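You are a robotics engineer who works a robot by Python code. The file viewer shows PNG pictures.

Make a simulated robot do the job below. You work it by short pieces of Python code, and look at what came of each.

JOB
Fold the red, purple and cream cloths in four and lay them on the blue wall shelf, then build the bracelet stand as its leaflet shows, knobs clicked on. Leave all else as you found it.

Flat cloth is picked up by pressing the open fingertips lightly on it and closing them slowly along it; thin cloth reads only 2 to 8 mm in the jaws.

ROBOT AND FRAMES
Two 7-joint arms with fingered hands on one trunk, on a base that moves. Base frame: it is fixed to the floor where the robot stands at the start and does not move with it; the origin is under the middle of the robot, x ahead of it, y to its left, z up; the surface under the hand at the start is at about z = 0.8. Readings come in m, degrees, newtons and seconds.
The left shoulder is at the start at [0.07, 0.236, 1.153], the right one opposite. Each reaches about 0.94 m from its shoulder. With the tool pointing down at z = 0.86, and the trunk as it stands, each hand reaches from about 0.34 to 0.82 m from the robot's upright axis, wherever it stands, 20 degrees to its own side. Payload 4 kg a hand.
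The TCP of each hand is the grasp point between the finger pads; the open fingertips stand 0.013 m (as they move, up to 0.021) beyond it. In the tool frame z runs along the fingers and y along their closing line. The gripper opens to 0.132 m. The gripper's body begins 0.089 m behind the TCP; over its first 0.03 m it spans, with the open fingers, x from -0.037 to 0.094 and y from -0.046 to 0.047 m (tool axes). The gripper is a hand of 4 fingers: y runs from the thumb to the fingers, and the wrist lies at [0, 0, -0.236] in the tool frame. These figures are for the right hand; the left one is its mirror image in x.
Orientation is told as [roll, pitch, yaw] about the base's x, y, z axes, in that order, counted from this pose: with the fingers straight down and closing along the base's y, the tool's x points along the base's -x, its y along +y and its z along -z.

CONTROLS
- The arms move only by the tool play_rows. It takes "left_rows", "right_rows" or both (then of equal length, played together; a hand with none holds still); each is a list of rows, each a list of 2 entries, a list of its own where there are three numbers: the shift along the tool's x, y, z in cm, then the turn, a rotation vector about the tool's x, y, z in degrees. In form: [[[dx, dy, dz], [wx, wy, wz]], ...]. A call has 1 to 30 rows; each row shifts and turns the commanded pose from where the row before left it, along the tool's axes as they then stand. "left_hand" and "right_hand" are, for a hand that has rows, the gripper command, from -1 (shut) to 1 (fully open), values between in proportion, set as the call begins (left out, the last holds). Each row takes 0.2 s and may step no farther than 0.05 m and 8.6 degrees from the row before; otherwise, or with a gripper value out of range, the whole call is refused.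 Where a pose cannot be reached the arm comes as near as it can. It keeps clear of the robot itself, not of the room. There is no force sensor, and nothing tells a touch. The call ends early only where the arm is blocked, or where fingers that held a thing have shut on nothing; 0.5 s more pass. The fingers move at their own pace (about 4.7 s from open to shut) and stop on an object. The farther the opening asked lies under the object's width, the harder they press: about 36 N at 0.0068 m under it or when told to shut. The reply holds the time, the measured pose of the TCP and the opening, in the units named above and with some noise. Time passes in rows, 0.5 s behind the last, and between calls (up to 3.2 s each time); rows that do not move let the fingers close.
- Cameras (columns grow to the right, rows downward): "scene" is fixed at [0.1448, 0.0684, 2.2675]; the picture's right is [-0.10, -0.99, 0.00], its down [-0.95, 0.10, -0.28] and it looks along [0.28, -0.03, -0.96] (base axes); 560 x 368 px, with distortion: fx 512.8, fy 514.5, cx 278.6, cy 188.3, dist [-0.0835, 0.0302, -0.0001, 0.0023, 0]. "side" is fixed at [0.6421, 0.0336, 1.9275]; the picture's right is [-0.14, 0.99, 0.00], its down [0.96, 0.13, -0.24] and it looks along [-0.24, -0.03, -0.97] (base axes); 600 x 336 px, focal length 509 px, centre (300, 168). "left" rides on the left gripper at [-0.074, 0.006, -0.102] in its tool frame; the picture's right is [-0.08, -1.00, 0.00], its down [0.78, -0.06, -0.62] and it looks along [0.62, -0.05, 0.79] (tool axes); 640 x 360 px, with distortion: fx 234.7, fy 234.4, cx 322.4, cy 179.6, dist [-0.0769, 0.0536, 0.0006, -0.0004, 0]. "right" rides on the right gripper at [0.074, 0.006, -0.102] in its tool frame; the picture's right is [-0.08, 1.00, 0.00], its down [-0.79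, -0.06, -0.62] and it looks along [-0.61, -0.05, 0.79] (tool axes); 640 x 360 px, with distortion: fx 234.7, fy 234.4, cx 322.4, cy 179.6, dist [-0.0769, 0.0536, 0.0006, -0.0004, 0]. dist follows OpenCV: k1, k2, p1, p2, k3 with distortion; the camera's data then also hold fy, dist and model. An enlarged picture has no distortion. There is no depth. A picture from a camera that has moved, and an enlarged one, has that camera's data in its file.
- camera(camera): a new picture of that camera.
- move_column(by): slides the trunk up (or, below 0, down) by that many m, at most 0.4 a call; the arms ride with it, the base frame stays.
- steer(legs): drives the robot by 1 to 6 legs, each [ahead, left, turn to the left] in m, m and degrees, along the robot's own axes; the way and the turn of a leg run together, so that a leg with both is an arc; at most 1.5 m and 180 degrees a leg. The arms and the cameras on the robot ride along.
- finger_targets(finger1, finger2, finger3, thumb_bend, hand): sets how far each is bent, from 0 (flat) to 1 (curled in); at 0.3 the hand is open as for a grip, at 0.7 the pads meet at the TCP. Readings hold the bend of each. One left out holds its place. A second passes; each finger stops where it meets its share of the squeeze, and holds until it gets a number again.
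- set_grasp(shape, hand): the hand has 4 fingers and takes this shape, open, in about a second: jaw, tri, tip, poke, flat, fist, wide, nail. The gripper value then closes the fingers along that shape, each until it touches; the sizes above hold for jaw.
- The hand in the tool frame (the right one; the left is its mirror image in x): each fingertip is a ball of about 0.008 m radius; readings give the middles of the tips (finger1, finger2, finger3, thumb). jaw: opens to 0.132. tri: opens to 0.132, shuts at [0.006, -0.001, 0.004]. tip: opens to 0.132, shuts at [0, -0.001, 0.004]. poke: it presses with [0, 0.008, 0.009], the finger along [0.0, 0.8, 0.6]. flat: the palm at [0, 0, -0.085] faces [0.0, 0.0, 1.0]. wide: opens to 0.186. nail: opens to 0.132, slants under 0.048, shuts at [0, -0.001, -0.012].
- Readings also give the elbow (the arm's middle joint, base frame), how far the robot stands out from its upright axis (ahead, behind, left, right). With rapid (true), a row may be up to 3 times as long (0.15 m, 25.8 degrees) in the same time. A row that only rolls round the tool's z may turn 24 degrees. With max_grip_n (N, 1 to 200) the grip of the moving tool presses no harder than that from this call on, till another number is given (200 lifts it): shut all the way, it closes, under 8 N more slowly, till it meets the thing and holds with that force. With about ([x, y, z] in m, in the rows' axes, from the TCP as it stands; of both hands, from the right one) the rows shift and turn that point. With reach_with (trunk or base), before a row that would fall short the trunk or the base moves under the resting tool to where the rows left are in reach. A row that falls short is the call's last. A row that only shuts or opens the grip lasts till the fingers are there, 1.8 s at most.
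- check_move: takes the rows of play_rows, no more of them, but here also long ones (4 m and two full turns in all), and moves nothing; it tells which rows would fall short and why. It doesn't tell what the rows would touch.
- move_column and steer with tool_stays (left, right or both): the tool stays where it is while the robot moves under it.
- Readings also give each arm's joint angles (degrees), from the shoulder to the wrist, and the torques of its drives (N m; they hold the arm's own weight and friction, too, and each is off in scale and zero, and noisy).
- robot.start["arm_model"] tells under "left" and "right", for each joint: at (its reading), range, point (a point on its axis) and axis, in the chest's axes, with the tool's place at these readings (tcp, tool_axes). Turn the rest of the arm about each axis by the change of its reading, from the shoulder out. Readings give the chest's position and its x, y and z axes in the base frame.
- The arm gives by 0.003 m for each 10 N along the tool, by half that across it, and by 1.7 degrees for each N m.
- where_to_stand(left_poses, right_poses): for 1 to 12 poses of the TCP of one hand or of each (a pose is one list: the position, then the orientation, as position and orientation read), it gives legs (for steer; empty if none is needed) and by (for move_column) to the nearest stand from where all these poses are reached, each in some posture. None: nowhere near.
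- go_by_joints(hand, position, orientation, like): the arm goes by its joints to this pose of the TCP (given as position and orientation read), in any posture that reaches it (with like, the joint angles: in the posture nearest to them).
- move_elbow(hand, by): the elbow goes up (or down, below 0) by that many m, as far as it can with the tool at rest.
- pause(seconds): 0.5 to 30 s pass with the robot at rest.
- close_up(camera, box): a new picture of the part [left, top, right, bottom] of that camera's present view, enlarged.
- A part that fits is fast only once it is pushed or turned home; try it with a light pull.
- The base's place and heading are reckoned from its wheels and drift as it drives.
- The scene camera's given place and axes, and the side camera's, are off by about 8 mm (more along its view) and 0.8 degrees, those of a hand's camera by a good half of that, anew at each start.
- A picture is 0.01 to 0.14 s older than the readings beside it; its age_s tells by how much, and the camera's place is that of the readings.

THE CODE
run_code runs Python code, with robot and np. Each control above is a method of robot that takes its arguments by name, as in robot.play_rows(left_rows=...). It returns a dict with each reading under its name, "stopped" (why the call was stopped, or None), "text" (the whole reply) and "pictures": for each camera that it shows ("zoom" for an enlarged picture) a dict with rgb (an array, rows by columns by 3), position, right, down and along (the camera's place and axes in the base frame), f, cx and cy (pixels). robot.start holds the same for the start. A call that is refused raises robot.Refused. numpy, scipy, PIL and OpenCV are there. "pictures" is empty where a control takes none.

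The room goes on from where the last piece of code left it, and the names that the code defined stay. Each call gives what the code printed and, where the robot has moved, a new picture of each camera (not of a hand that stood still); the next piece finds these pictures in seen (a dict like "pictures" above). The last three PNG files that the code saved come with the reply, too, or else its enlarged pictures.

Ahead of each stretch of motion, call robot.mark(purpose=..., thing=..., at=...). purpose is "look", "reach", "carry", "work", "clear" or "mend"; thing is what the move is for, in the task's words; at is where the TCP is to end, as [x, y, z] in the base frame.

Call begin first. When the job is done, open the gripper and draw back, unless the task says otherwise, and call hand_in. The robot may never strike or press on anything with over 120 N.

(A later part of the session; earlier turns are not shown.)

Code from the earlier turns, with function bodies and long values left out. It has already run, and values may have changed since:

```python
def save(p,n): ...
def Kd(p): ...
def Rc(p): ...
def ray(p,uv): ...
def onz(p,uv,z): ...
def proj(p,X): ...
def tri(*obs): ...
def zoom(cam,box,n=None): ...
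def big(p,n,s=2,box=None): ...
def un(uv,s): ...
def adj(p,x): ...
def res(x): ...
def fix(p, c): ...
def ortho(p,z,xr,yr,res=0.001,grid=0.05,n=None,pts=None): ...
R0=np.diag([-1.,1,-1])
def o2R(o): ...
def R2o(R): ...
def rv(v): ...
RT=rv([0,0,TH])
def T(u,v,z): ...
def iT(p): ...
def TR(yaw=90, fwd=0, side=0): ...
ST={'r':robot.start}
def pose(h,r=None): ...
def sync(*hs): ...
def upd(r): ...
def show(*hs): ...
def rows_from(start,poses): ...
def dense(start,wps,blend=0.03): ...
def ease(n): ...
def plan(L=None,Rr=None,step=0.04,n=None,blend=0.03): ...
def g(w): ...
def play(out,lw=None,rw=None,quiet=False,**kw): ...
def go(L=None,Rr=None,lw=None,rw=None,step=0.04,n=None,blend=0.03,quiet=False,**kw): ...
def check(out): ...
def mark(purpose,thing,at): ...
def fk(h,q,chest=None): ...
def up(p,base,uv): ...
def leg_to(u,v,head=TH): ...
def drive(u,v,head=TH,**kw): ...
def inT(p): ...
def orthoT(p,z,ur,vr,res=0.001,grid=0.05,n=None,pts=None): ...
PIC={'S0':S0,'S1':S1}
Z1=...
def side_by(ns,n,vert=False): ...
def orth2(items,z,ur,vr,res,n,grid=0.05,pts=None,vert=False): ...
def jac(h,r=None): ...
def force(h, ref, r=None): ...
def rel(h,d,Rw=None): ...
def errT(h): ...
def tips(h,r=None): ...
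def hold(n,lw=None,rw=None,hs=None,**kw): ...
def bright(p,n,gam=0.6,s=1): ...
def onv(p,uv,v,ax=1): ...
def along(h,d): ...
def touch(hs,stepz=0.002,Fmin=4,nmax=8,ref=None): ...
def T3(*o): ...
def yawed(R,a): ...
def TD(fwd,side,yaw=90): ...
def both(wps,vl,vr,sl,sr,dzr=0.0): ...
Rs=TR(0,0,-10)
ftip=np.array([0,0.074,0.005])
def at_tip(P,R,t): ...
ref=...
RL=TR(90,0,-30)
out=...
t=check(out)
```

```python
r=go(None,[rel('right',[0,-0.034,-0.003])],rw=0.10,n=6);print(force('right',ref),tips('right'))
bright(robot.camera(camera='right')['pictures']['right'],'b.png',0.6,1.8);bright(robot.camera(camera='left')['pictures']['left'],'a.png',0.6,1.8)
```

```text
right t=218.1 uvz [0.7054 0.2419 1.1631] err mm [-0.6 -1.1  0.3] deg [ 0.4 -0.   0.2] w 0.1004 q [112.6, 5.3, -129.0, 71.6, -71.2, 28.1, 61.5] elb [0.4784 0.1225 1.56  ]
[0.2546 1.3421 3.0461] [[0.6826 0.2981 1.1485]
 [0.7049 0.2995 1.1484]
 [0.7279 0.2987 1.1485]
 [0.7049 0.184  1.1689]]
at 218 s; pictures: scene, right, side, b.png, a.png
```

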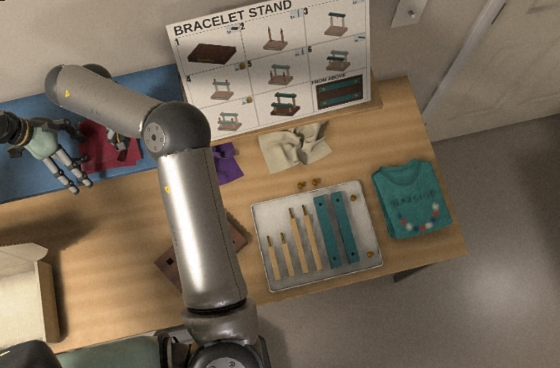

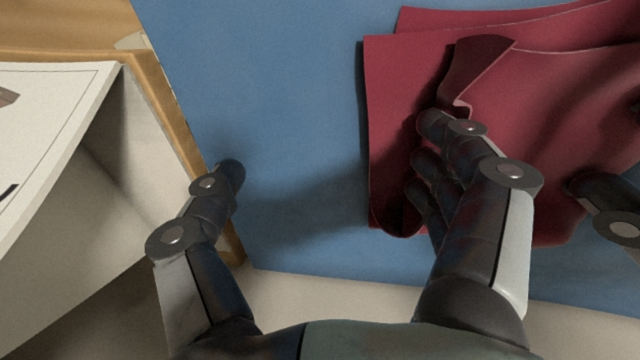

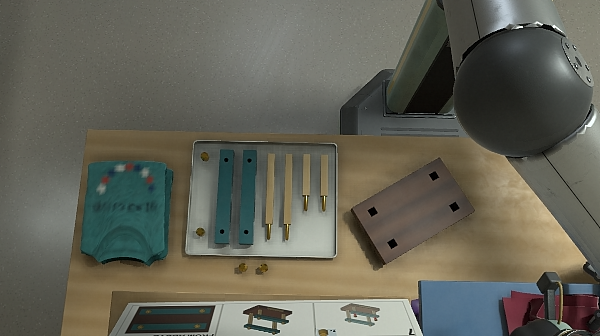

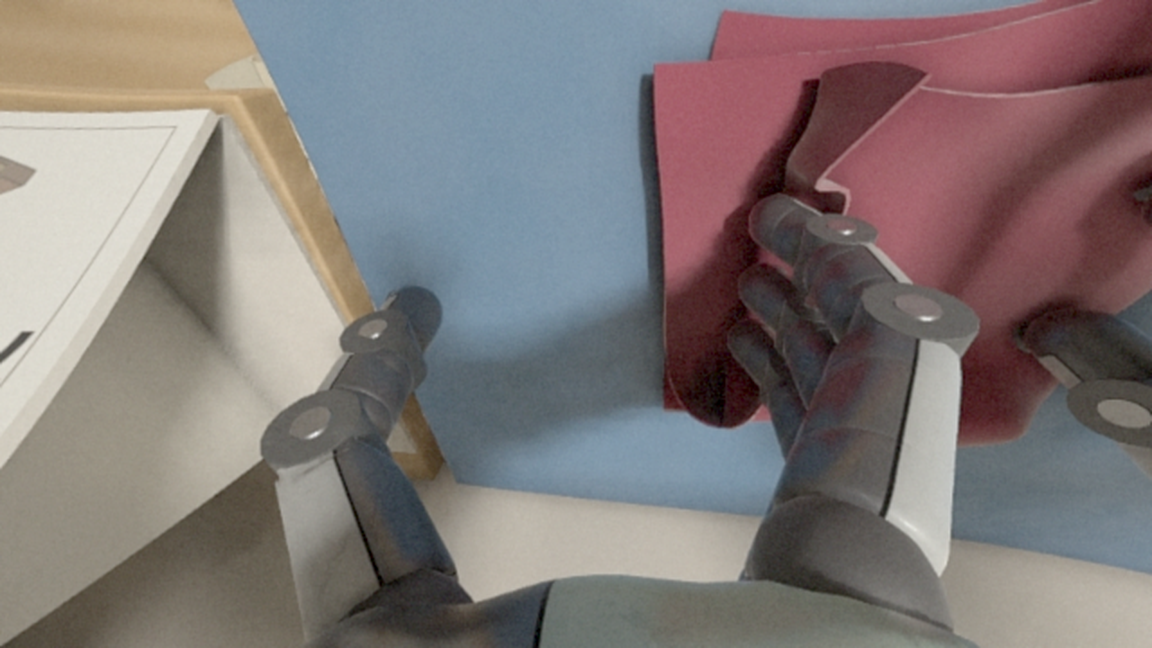

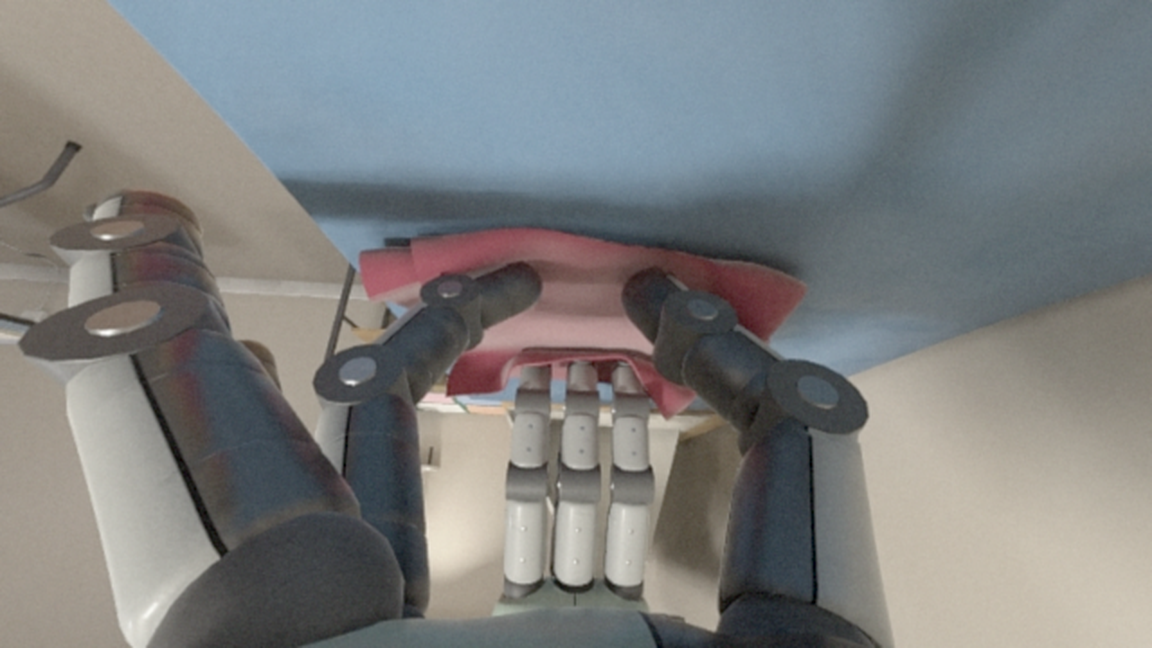

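```python
r=go(None,[rel('right',[0,-0.002,-0.001])],rw=0.06,n=7,quiet=True)
r=go(None,[rel('right',[0,-0.012,0.012]),rel('right',[-0.01,-0.012,0.06])],rw=0.06,step=0.02,blend=0.008);print(tips('right'))
bright(robot.camera(camera='right')['pictures']['right'],'b.png',0.6,1.8);bright(robot.camera(camera='left')['pictures']['left'],'a.png',0.6,1.8)
```

```text
right t=222.9 uvz [0.6958 0.2279 1.2213] err mm [-0.2 -1.1 -0.5] deg [ 0.  -0.1  0.2] w 0.0594 q [118.8, 7.9, -127.1, 74.9, -75.9, 30.9, 59.4] elb [0.4636 0.1073 1.5952]
[[0.6722 0.264  1.2101]
 [0.6949 0.2648 1.2089]
 [0.7187 0.2654 1.2095]
 [0.6963 0.1891 1.2239]]
at 223 s; pictures: scene, right, side, b.png, a.png
```

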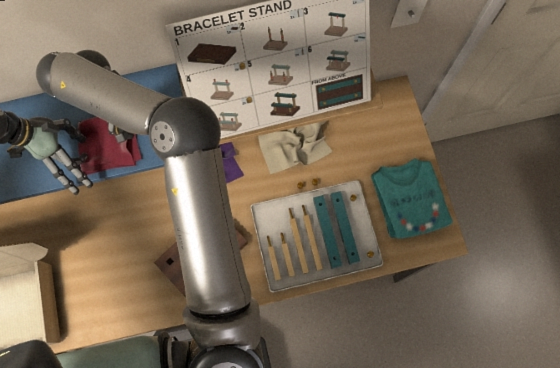

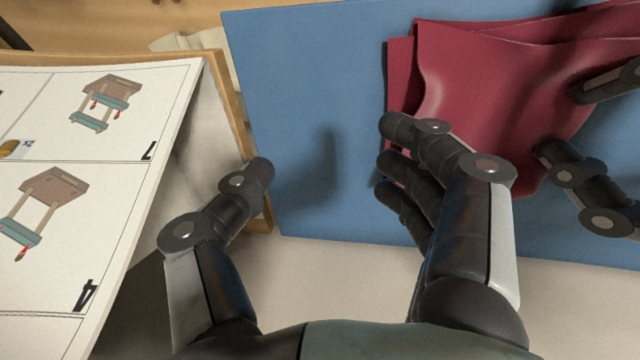

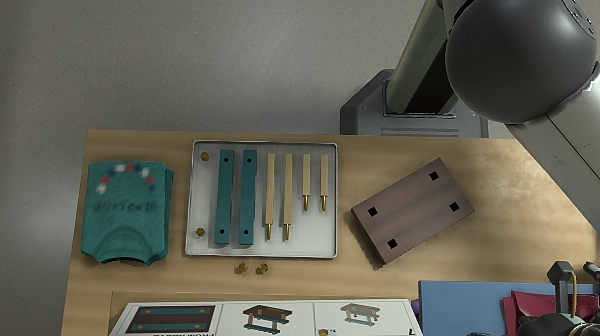

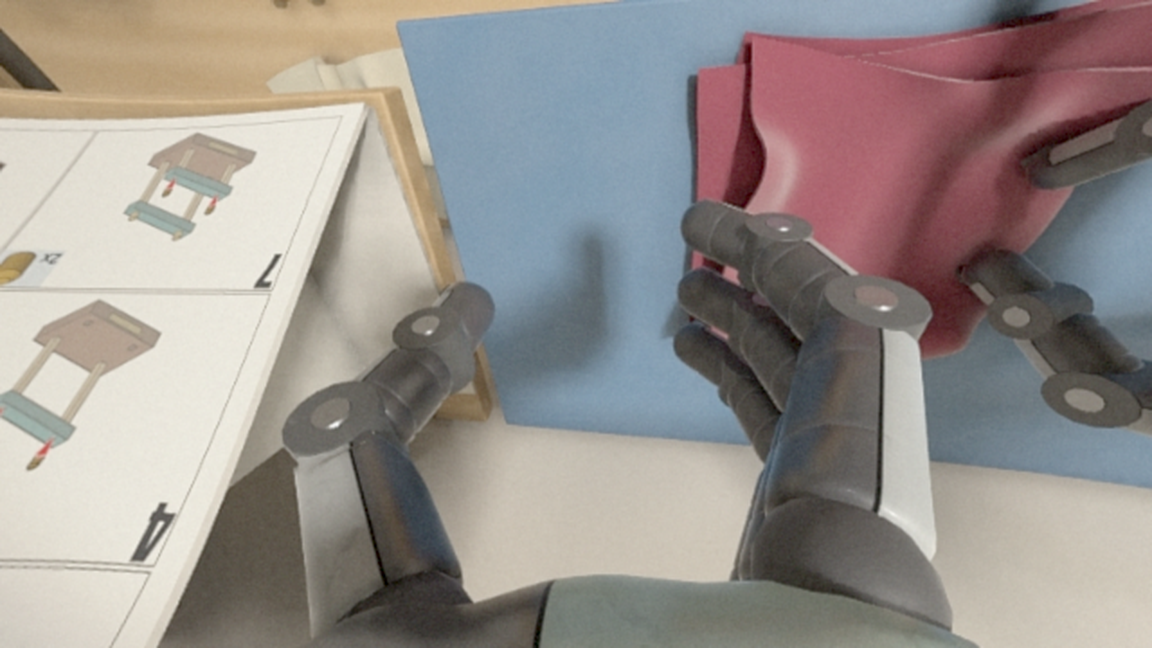

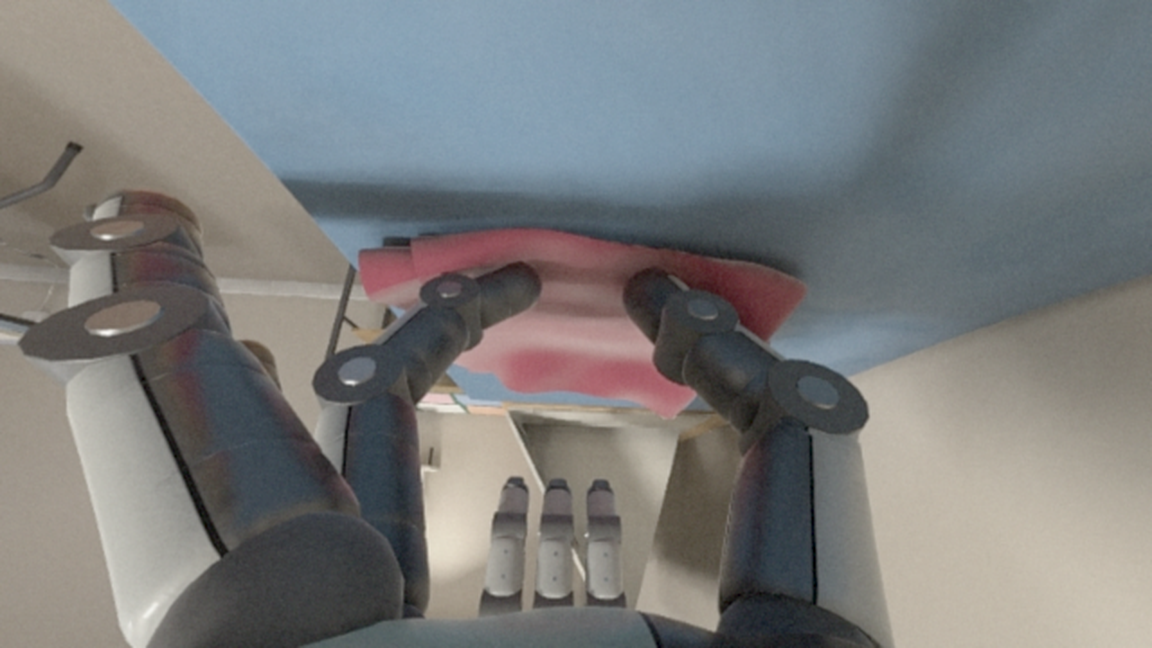

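```python
mark('carry','red cloth',T(0.722,0.225,1.146))
sync('right')
out=plan([rel('left',[0,0,0.03]),(T(0.70,0.345,1.185),TR(90,0,-24)),(T(0.70,0.322,1.165),TR(90,0,-20))],[(T(0.60,0.19,1.25),TR(40,10,5)),(T(0.52,0.16,1.24),TR(110,15,10))],step=0.04,blend=0.015)
t=check(out)
if t.startswith('every row'):
    r=play(out,rw=0.06)
    bright(zoom('scene',[50,90,170,190]),'a.png',0.7,1.8);bright(robot.camera(camera='left')['pictures']['left'],'b.png',0.6,1.8)
```

```text
every row is in reach
left fingertips at the last pose, as now bent (base frame): [[0.551, 0.417, 1.169], [0.635, 0.4, 1.161], [0.556, 0.374, 1.185], [0.677, 0.405, 1.161]]
right fingertips at the last pose, as now bent (base frame): [[0.475, 0.188, 1.223], [0.465, 0.208, 1.225], [0.455, 0.229, 1.226], [0.531, 0.239, 1.248]]
left t=228.0 uvz [0.6996 0.3211 1.1652] err mm [-0.4 -0.9  0.2] deg [ 0.2  0.1 -0.2] w 0.0224 q [103.5, 10.0, -110.9, 72.4, -56.7, 26.3, -20.5] elb [0.4907 0.633  1.514 ]
right t=228.0 uvz [0.5199 0.1608 1.2408] err mm [-0.1  0.8  0.8] deg [-0.2  0.4 -0.1] w 0.0594 q [135.8, 55.8, -122.4, 137.9, -64.0, 8.5, -27.9] elb [ 0.313  -0.1421  1.588 ]
at 228 s; pictures: scene, right, left, side, a.png, b.png
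```

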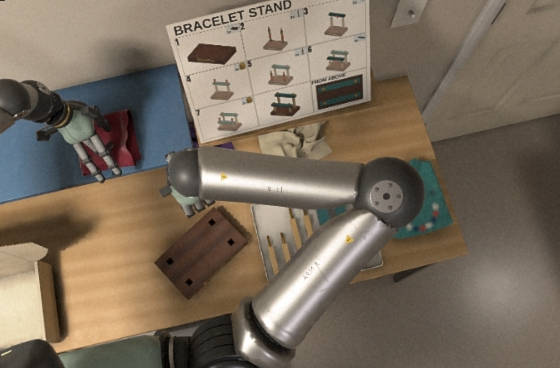

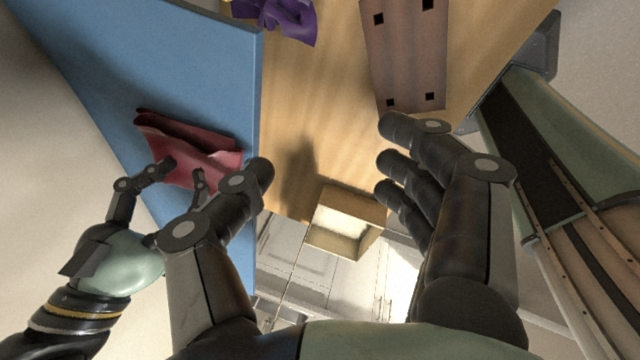

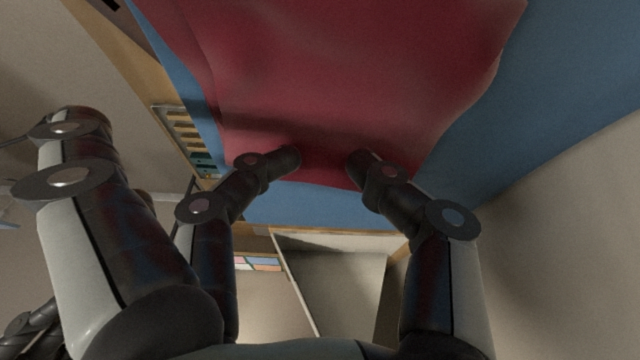

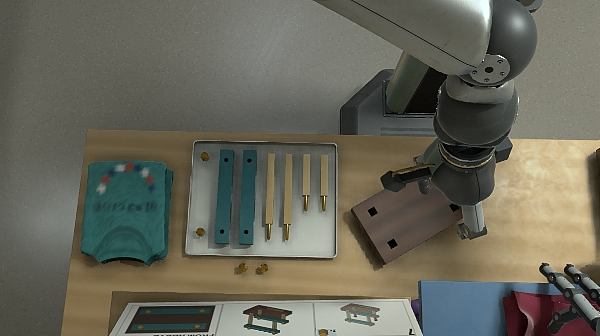

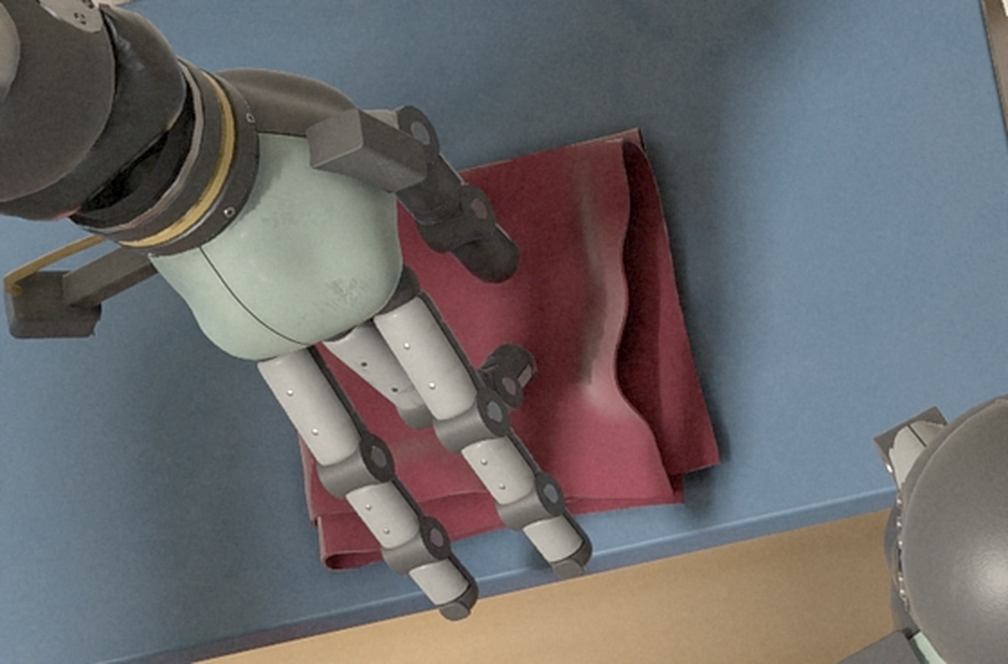

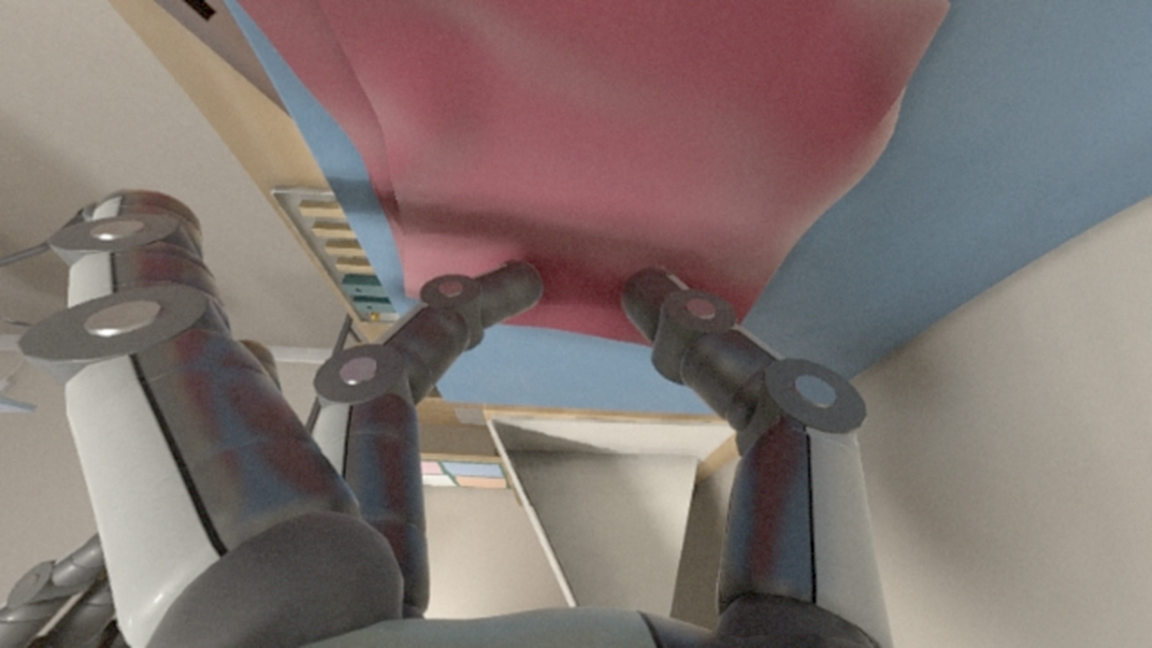

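```python
show()
ps=robot.camera(camera='scene')['pictures']['scene']
pl=robot.camera(camera='left')['pictures']['left']
pd=robot.camera(camera='side')['pictures']['side']
from PIL import Image
Image.fromarray(ps['rgb']).resize((1120,736)).save('/tmp/a.png')
Image.fromarray(pl['rgb']).resize((1280,720)).save('/tmp/b.png')
Image.fromarray(pd['rgb']).resize((1200,672)).save('/tmp/c.png')
```

```text
left t=228.0 uvz [0.6996 0.3211 1.1652] err mm [-0.4 -0.9  0.2] deg [ 0.2  0.1 -0.2] w 0.0224 q [103.5, 10.0, -110.9, 72.4, -56.7, 26.3, -20.5] elb [0.4907 0.633  1.514 ]
right t=228.0 uvz [0.5199 0.1608 1.2408] err mm [-0.1  0.8  0.8] deg [-0.2  0.4 -0.1] w 0.0594 q [135.8, 55.8, -122.4, 137.9, -64.0, 8.5, -27.9] elb [ 0.313  -0.1421  1.588 ]
at 228 s; pictures: a.png, b.png, c.png
```

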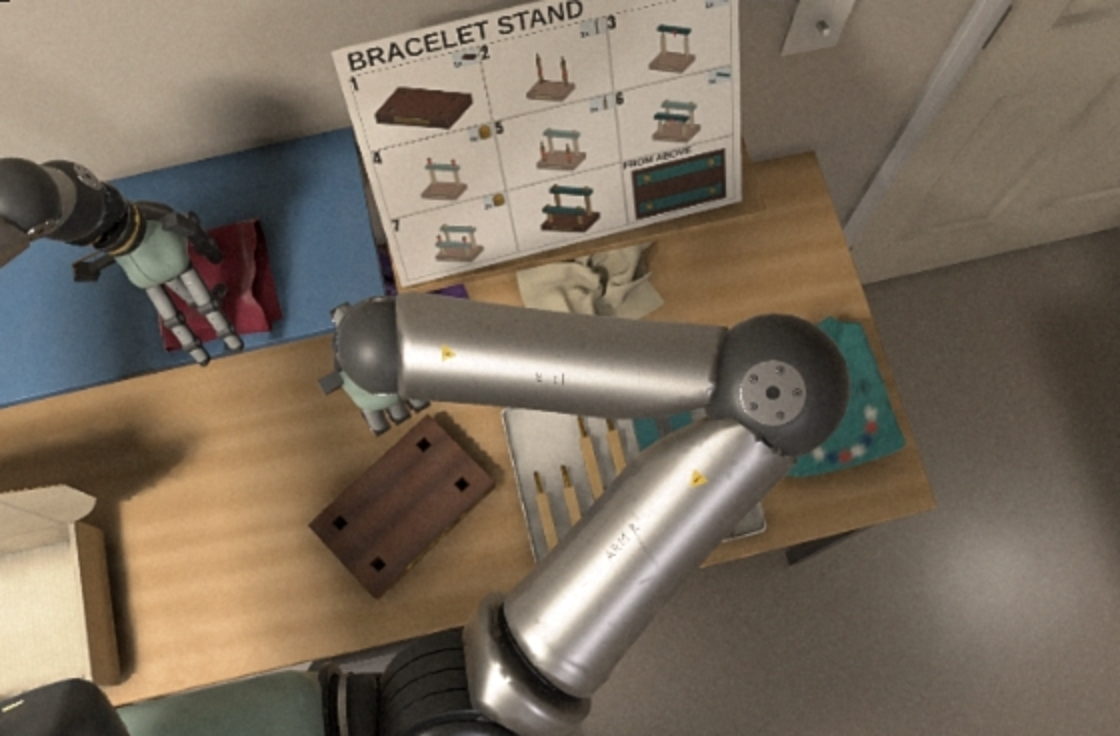

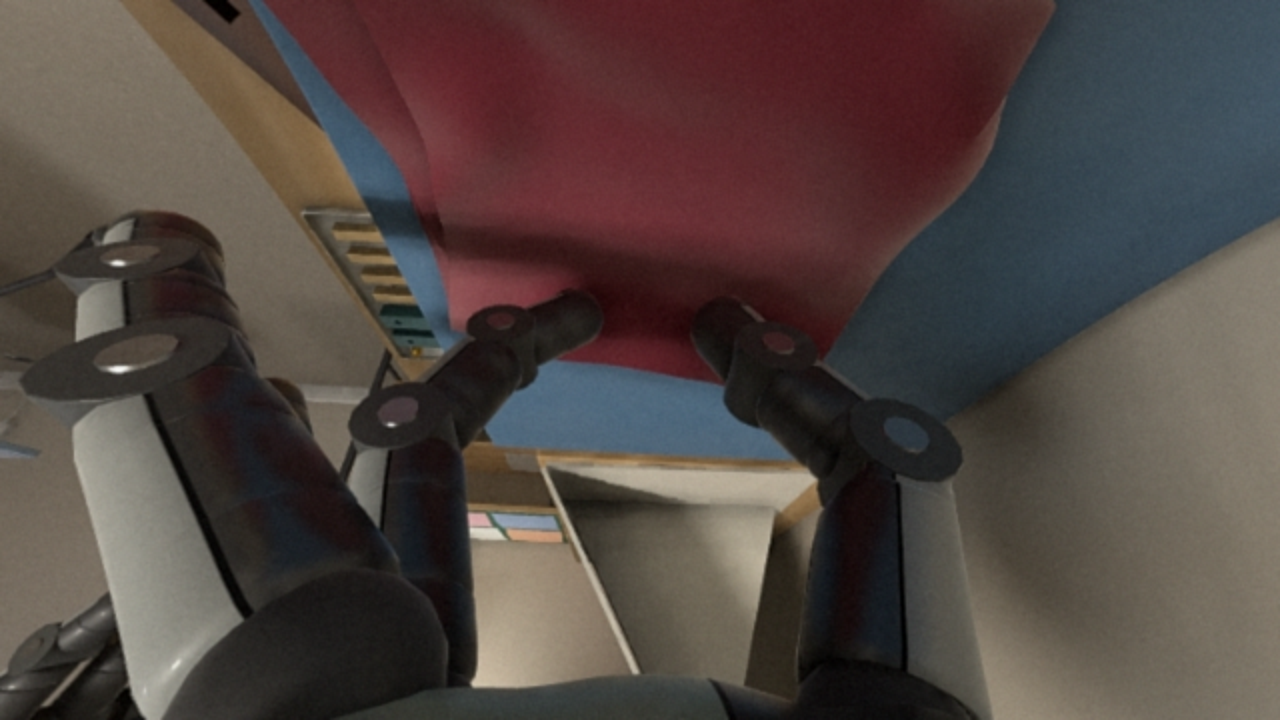

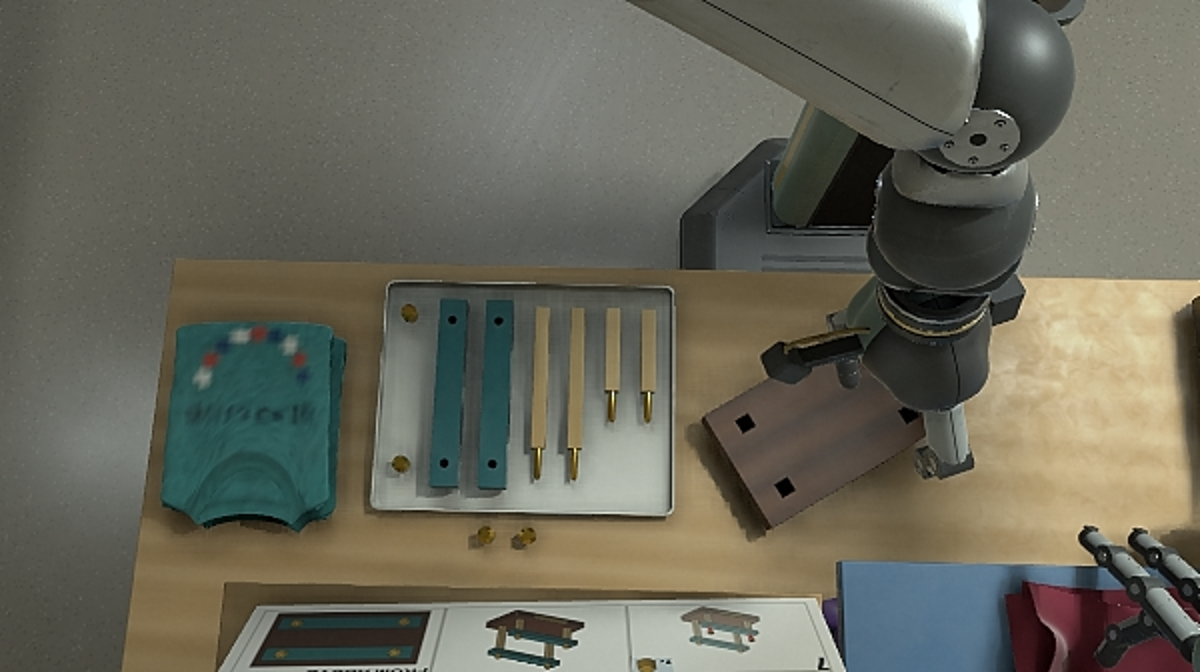

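```python
z1=zoom('scene',[60,85,180,195],'/tmp/a.png')
z2=zoom('side',[480,260,600,336],'/tmp/b.png')
```

```text
at 228 s; pictures: a.png, b.png
```

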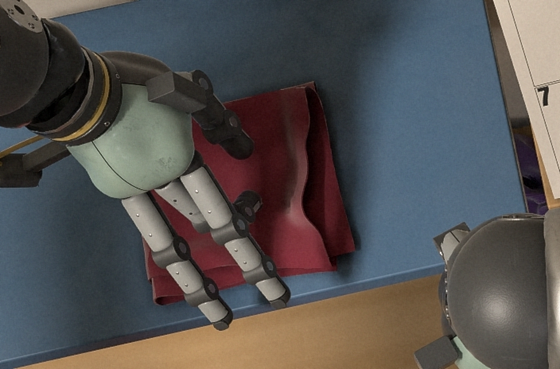

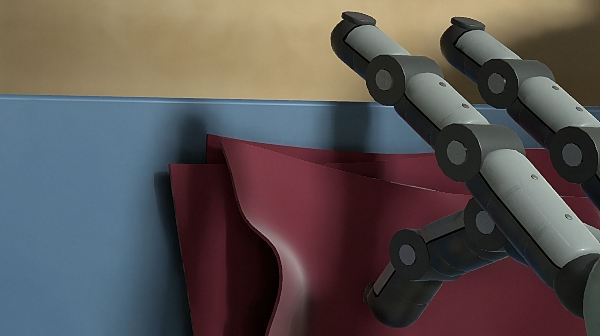

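```python
sync();ref=ST['r']
mark('carry','red cloth',T(0.722,0.215,1.146))
r=go([(T(0.70,0.310,1.160),TR(90,0,-20)),(T(0.70,0.306,1.149),TR(90,0,-20))],step=0.008,blend=0.004)
print(force('left',ref))
touch(['left'],0.002,3.5,4,ref)
z2=zoom('side',[480,260,600,336],'/tmp/b.png')
```

```text
left t=229.0 uvz [0.6998 0.306  1.1487] err mm [-0.2 -0.  -0.3] deg [-0.2  0.3  0.3] w 0.0224 q [102.1, 7.9, -112.4, 70.8, -54.1, 26.0, -18.9] elb [0.4933 0.6195 1.5061]
[-0.3776  0.4738  0.9472]
0 left z cmd 1.1470 meas 1.1477 F [-0.4  0.4  2.8]
1 left z cmd 1.1450 meas 1.1470 F [-0.7 -0.1  4.7]
at 230 s; pictures: scene, left, side, b.png
```

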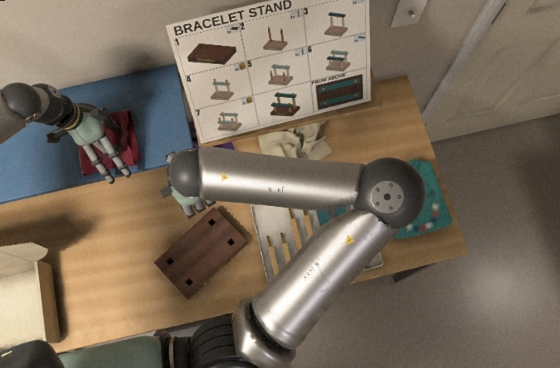

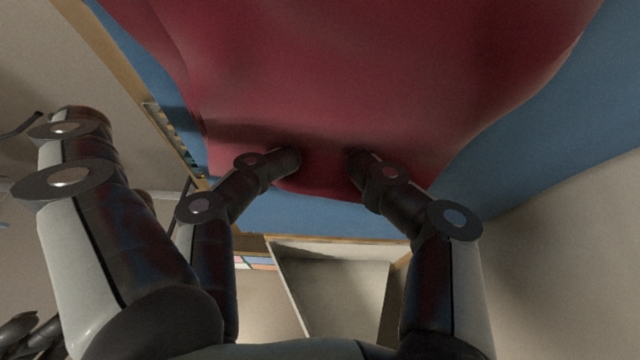

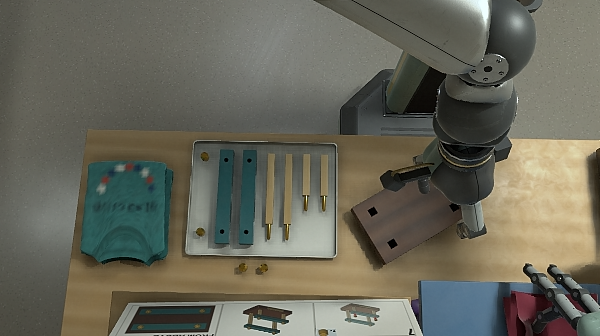

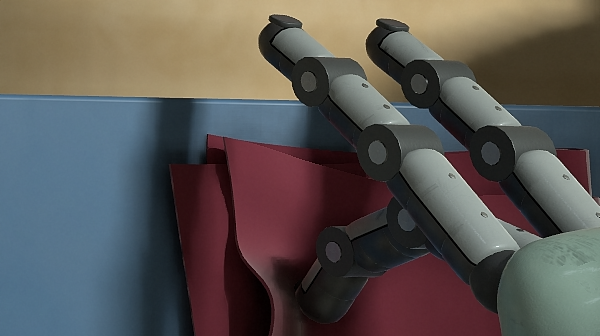

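```python
r=go([rel('left',[0.024,-0.088,0.0])],step=0.012)
print(force('left',ref))
z2=zoom('side',[430,260,550,336],'/tmp/b.png')
z1=zoom('scene',[90,75,210,185],'/tmp/a.png')
```

```text
left t=232.3 uvz [0.7243 0.2182 1.1475] err mm [0.3 0.2 2.5] deg [-0.2  0.2  0.2] w 0.0219 q [99.5, -10.9, -116.6, 45.9, -54.3, 35.4, -20.7] elb [0.4846 0.5076 1.4863]
[-2.6429  0.0286  5.7546]
at 232 s; pictures: scene, left, side, b.png, a.png
```

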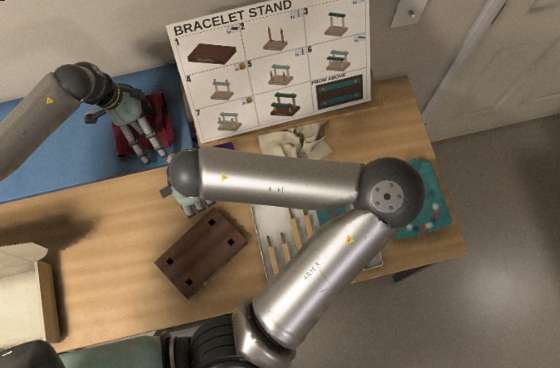

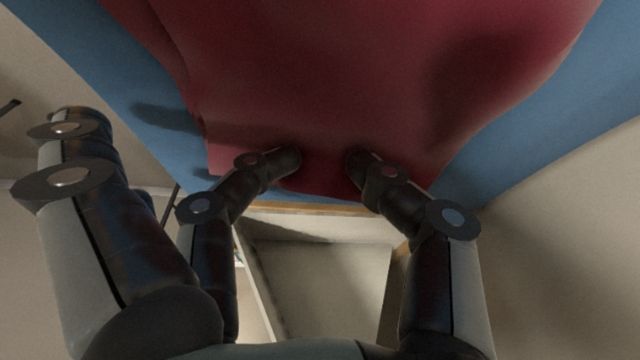

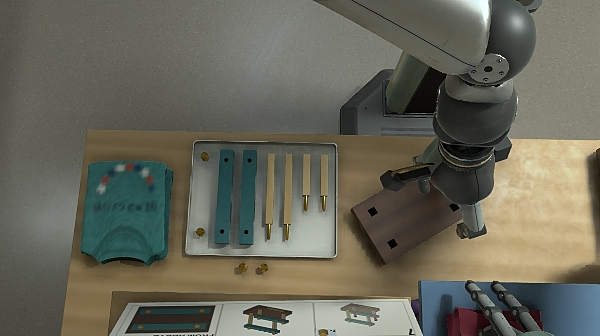

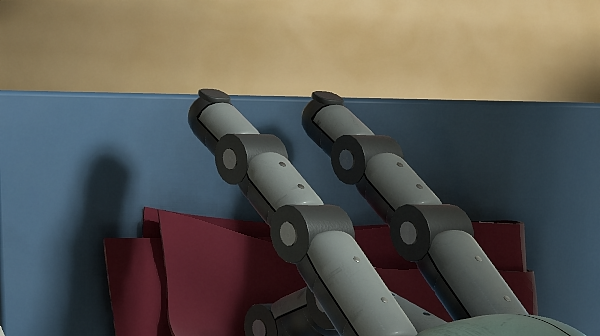

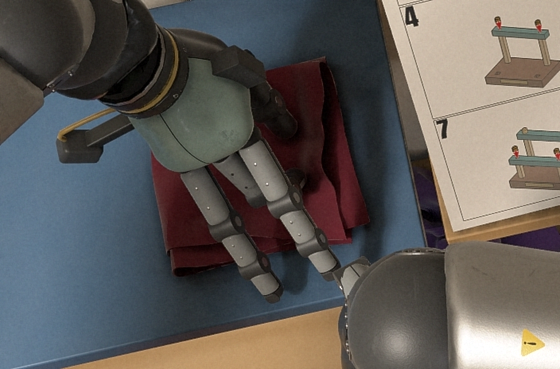

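```python
def TA(yaw,tilt,lev=0): return RT@rv([0,0,yaw])@rv([0,-tilt,0])@rv([lev,0,0])@R0
print(ST['r']['left_fingertips'])
out=plan([rel('left',[0,0,0.03]),(T(0.66,0.33,1.225),TA(65,10)),(T(0.605,0.453,1.245),TA(35,22))],step=0.045,blend=0.02)
c=check(out);print(str(c)[:300])
mark('clear','red cloth',T(0.605,0.453,1.245))
r=play(out,lw=0.026)
z2=zoom('side',[420,260,550,336],'/tmp/b.png')
z1=zoom('scene',[90,75,210,185],'/tmp/a.png')
for k in Z1: print(k,end=' ')
print();print(list(PIC))
```

```text
[[-0.0224, 0.1017, -0.0125], [0.0002, 0.0199, 0.0059], [0.024, 0.1021, -0.0119], [-0.0005, -0.0223, 0.0045]]
every row is in reach
left fingertips at the last pose, as now bent (base frame): [[0.488, 0.61, 1.264], [0.533, 0.539, 1.239], [0.457, 0.581, 1.246], [0.56, 0.507, 1.241]]
every row is in reach
left fingertips at the last pose, as now bent (base frame): [[0.488, 0.61, 1.264], [0.533, 0.539, 1.239], [0.457, 0.581, 1.246], [0.56, 0.507, 1.241]]
left t=235.3 uvz [0.6039 0.452  1.2445] err mm [-1.1 -1.  -0.5] deg [-0.1  0.   0.4] w 0.0246 q [135.4, 6.8, -126.1, 112.8, -63.1, 15.5, -47.7] elb [0.4082 0.6169 1.6791]
tray board purple cream traysc 
['S0', 'S1', 'S2', 'S3', 'S4', 'S6']
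at 235 s; pictures: scene, left, side, b.png, a.png
```

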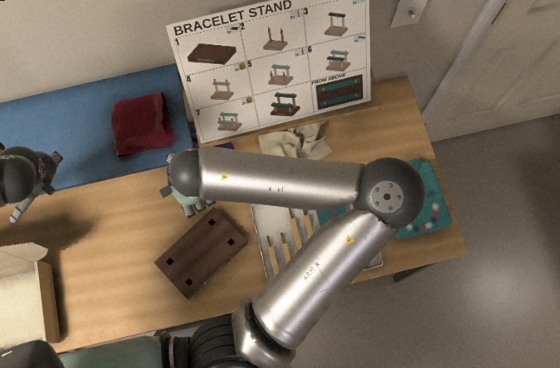

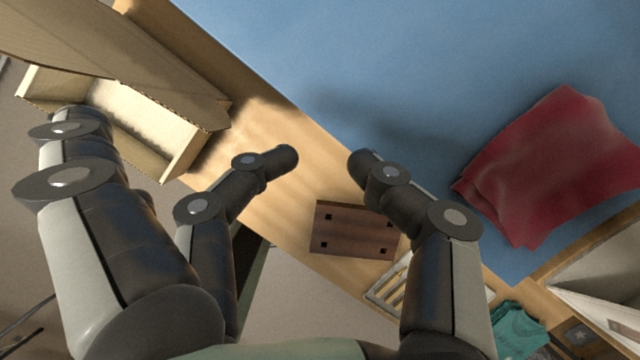

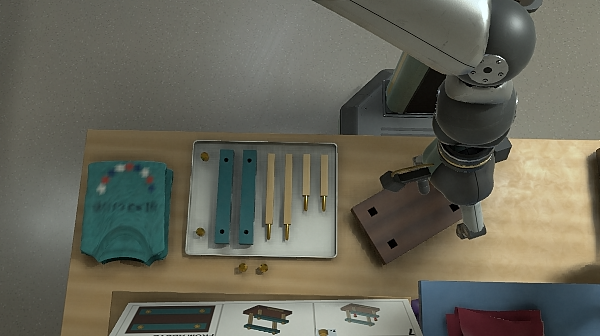

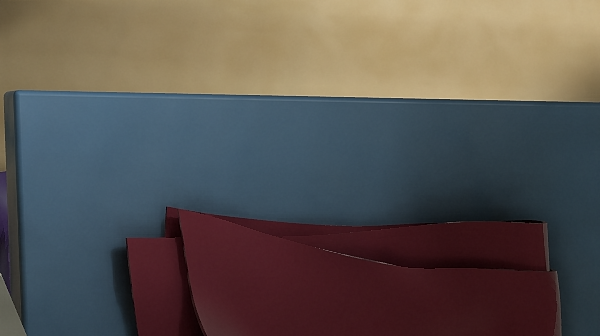

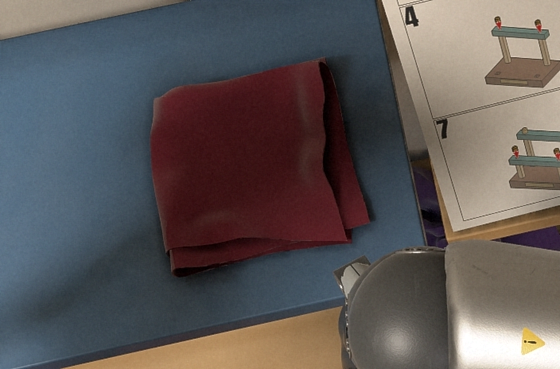

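```python
mark('reach','purple cloth',T(0.522,0.235,0.965))
r=drive(0.0,0.15)
save(Z1['purple'],'/tmp/a.png')
```

```text
base uv [-0.0029  0.1496] 6.7
left t=237.7 uvz [0.5209 0.2309 1.2449] err mm [0. 0. 0.] deg [0. 0. 0.] w 0.0246 q [135.4, 6.8, -126.1, 112.8, -63.1, 15.6, -47.7] elb [0.3256 0.3972 1.6791]
right t=237.7 uvz [ 0.4372 -0.0609  1.2403] err mm [0. 0. 0.] deg [0. 0. 0.] w 0.0594 q [135.7, 55.8, -122.5, 137.8, -64.0, 8.4, -28.1] elb [ 0.2315 -0.3619  1.5881]
at 238 s; pictures: scene, right, left, side, a.png
```

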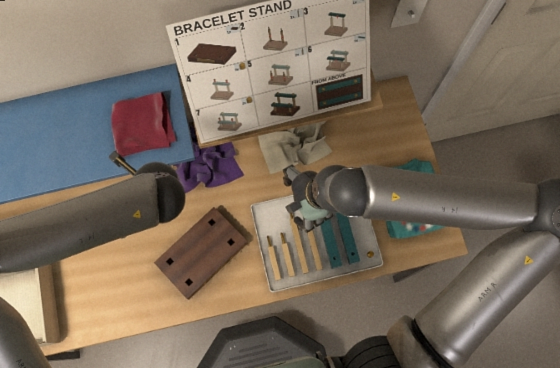

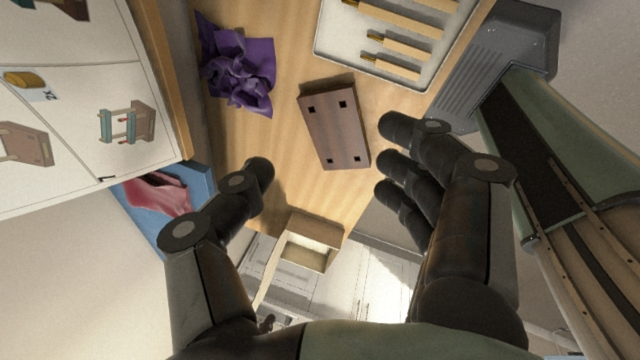

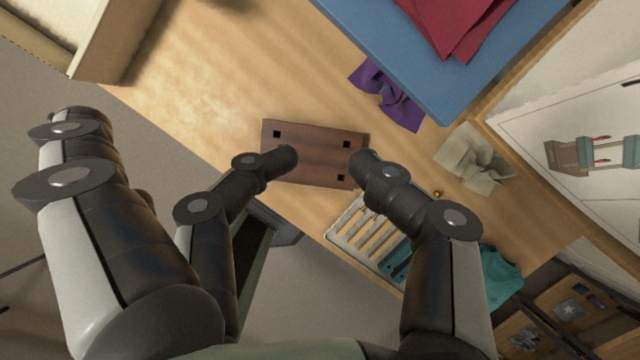

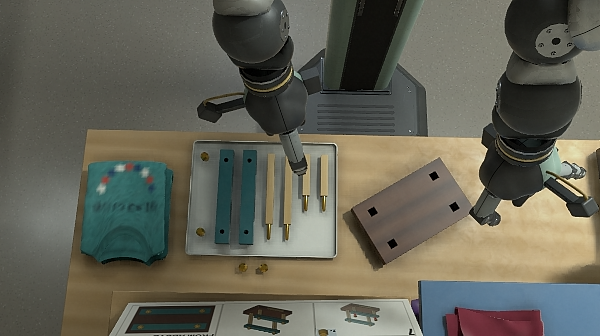

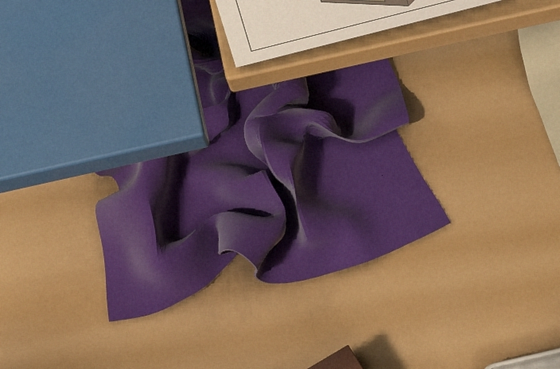

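```python
print(iT(seen['left']['position']),iT(seen['right']['position']))
z=zoom('right',[95,145,235,255]);bright(z,'/tmp/a.png',0.8,1.5)
PP0={'L':zoom('left',[330,45,450,145]),'R':zoom('right',[180,5,300,125])}
r=upd(robot.move_column(by=-0.27));sync();show()
```

```text
[0.5424 0.2536 1.3675] [ 0.4302 -0.1492  1.3298]
left t=241.4 uvz [0.5212 0.2336 0.9754] err mm [0. 0. 0.] deg [0. 0. 0.] w 0.0246 q [135.6, 6.8, -126.0, 112.7, -63.1, 15.8, -47.7] elb [0.325  0.3985 1.409 ]
right t=241.4 uvz [ 0.4382 -0.0582  0.9718] err mm [0. 0. 0.] deg [0. 0. 0.] w 0.0594 q [136.0, 55.7, -122.5, 137.6, -64.0, 8.7, -28.1] elb [ 0.2309 -0.3606  1.318 ]
at 241 s; pictures: scene, right, left, side, a.png
```

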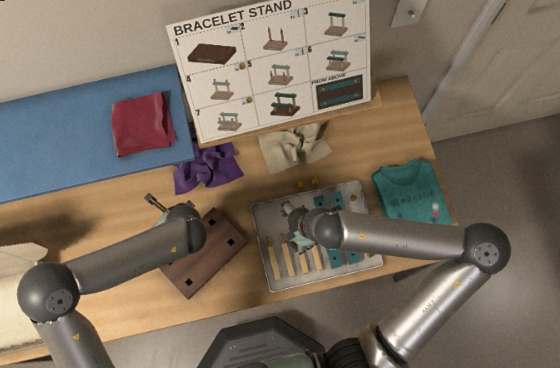

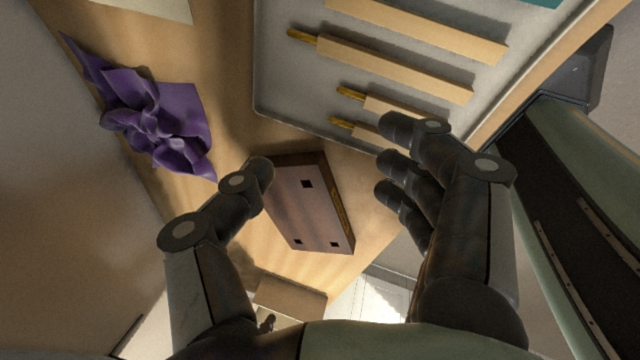

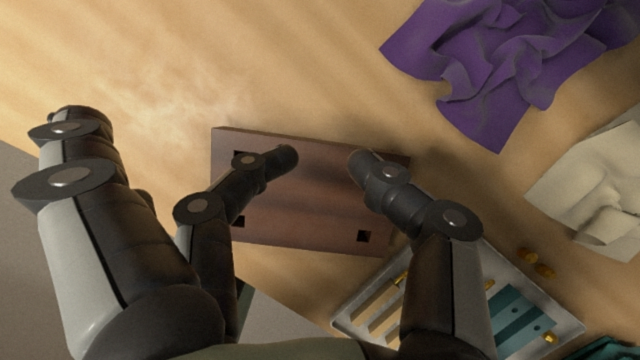

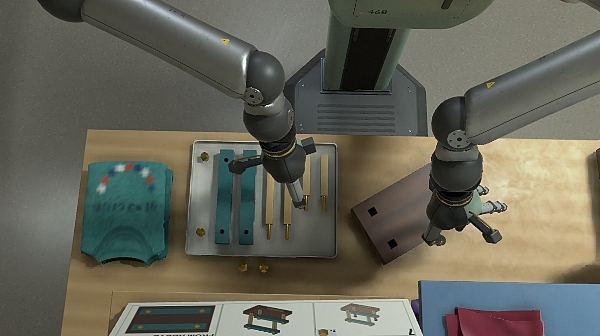

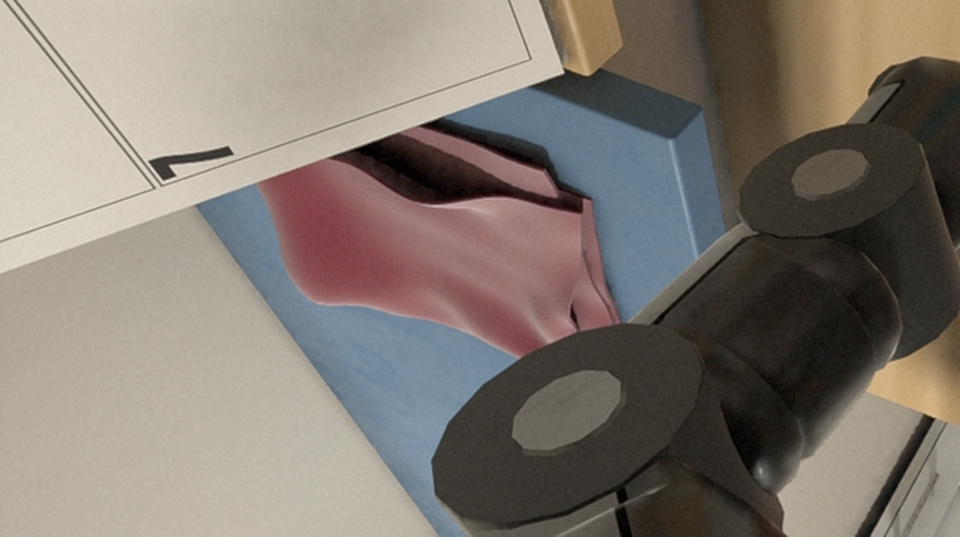

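```python
PIC['P1']=dict(seen)
zl=zoom('left',[360,0,560,170]);bright(zl,'/tmp/a.png',0.7,1.5)
zs=zoom('scene',[120,130,280,280]);bright(zs,'/tmp/b.png',0.8,1.8)
zr=zoom('right',[40,15,260,195]);bright(zr,'/tmp/c.png',0.7,1.5)
print(zl['rgb'].shape,zs['rgb'].shape,zr['rgb'].shape)
p,R=pose('left');W=p+R@np.array([0,0,-0.236]);print(iT(W),proj(fix(zs,'scene'),W)*1.8)
print(robot.start['arm_model']['left'])
```

```text
(358, 640, 3) (369, 560, 3) (358, 640, 3)
[0.449  0.1832 1.1944] [443.2905 400.9313]
{'at': [133.29, 22.79, -114.26, 108.98, -71.31, 35.34, -96.47], 'range': [[-66.0, 170.0], [-23.0, 147.0], [-147.0, 147.0], [2.0, 144.0], [-84.0, 84.0], [-115.0, 115.0], [-172.0, 172.0]], 'point': [[0.0661, 0.163, 0.0004], [0.0661, 0.2363, 0.0003], [0.1358, 0.2767, 0.0664], [0.3154, 0.3446, 0.2189], [0.4226, 0.0895, 0.1649], [0.468, 0.0944, 0.1011], [0.4682, 0.0943, 0.0461]], 'axis': [[0.0, -1.0, 0.0007], [-0.6881, 0.0005, 0.7256], [-0.669, -0.3877, -0.6341], [0.5119, 0.3783, -0.7713], [-0.8079, -0.0932, -0.5819], [-0.1125, 0.9936, -0.0029], [-0.0045, 0.0024, 1.0]], 'slides': [False, False, False, False, False, False, False], 'tcp': [0.469, 0.0939, -0.1353], 'tool_axes': [[-1.0, 0.0001, -0.0045], [0.0001, 1.0, -0.0024], [0.0045, -0.0024, -1.0]]}
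at 241 s; pictures: a.png, b.png, c.png
```

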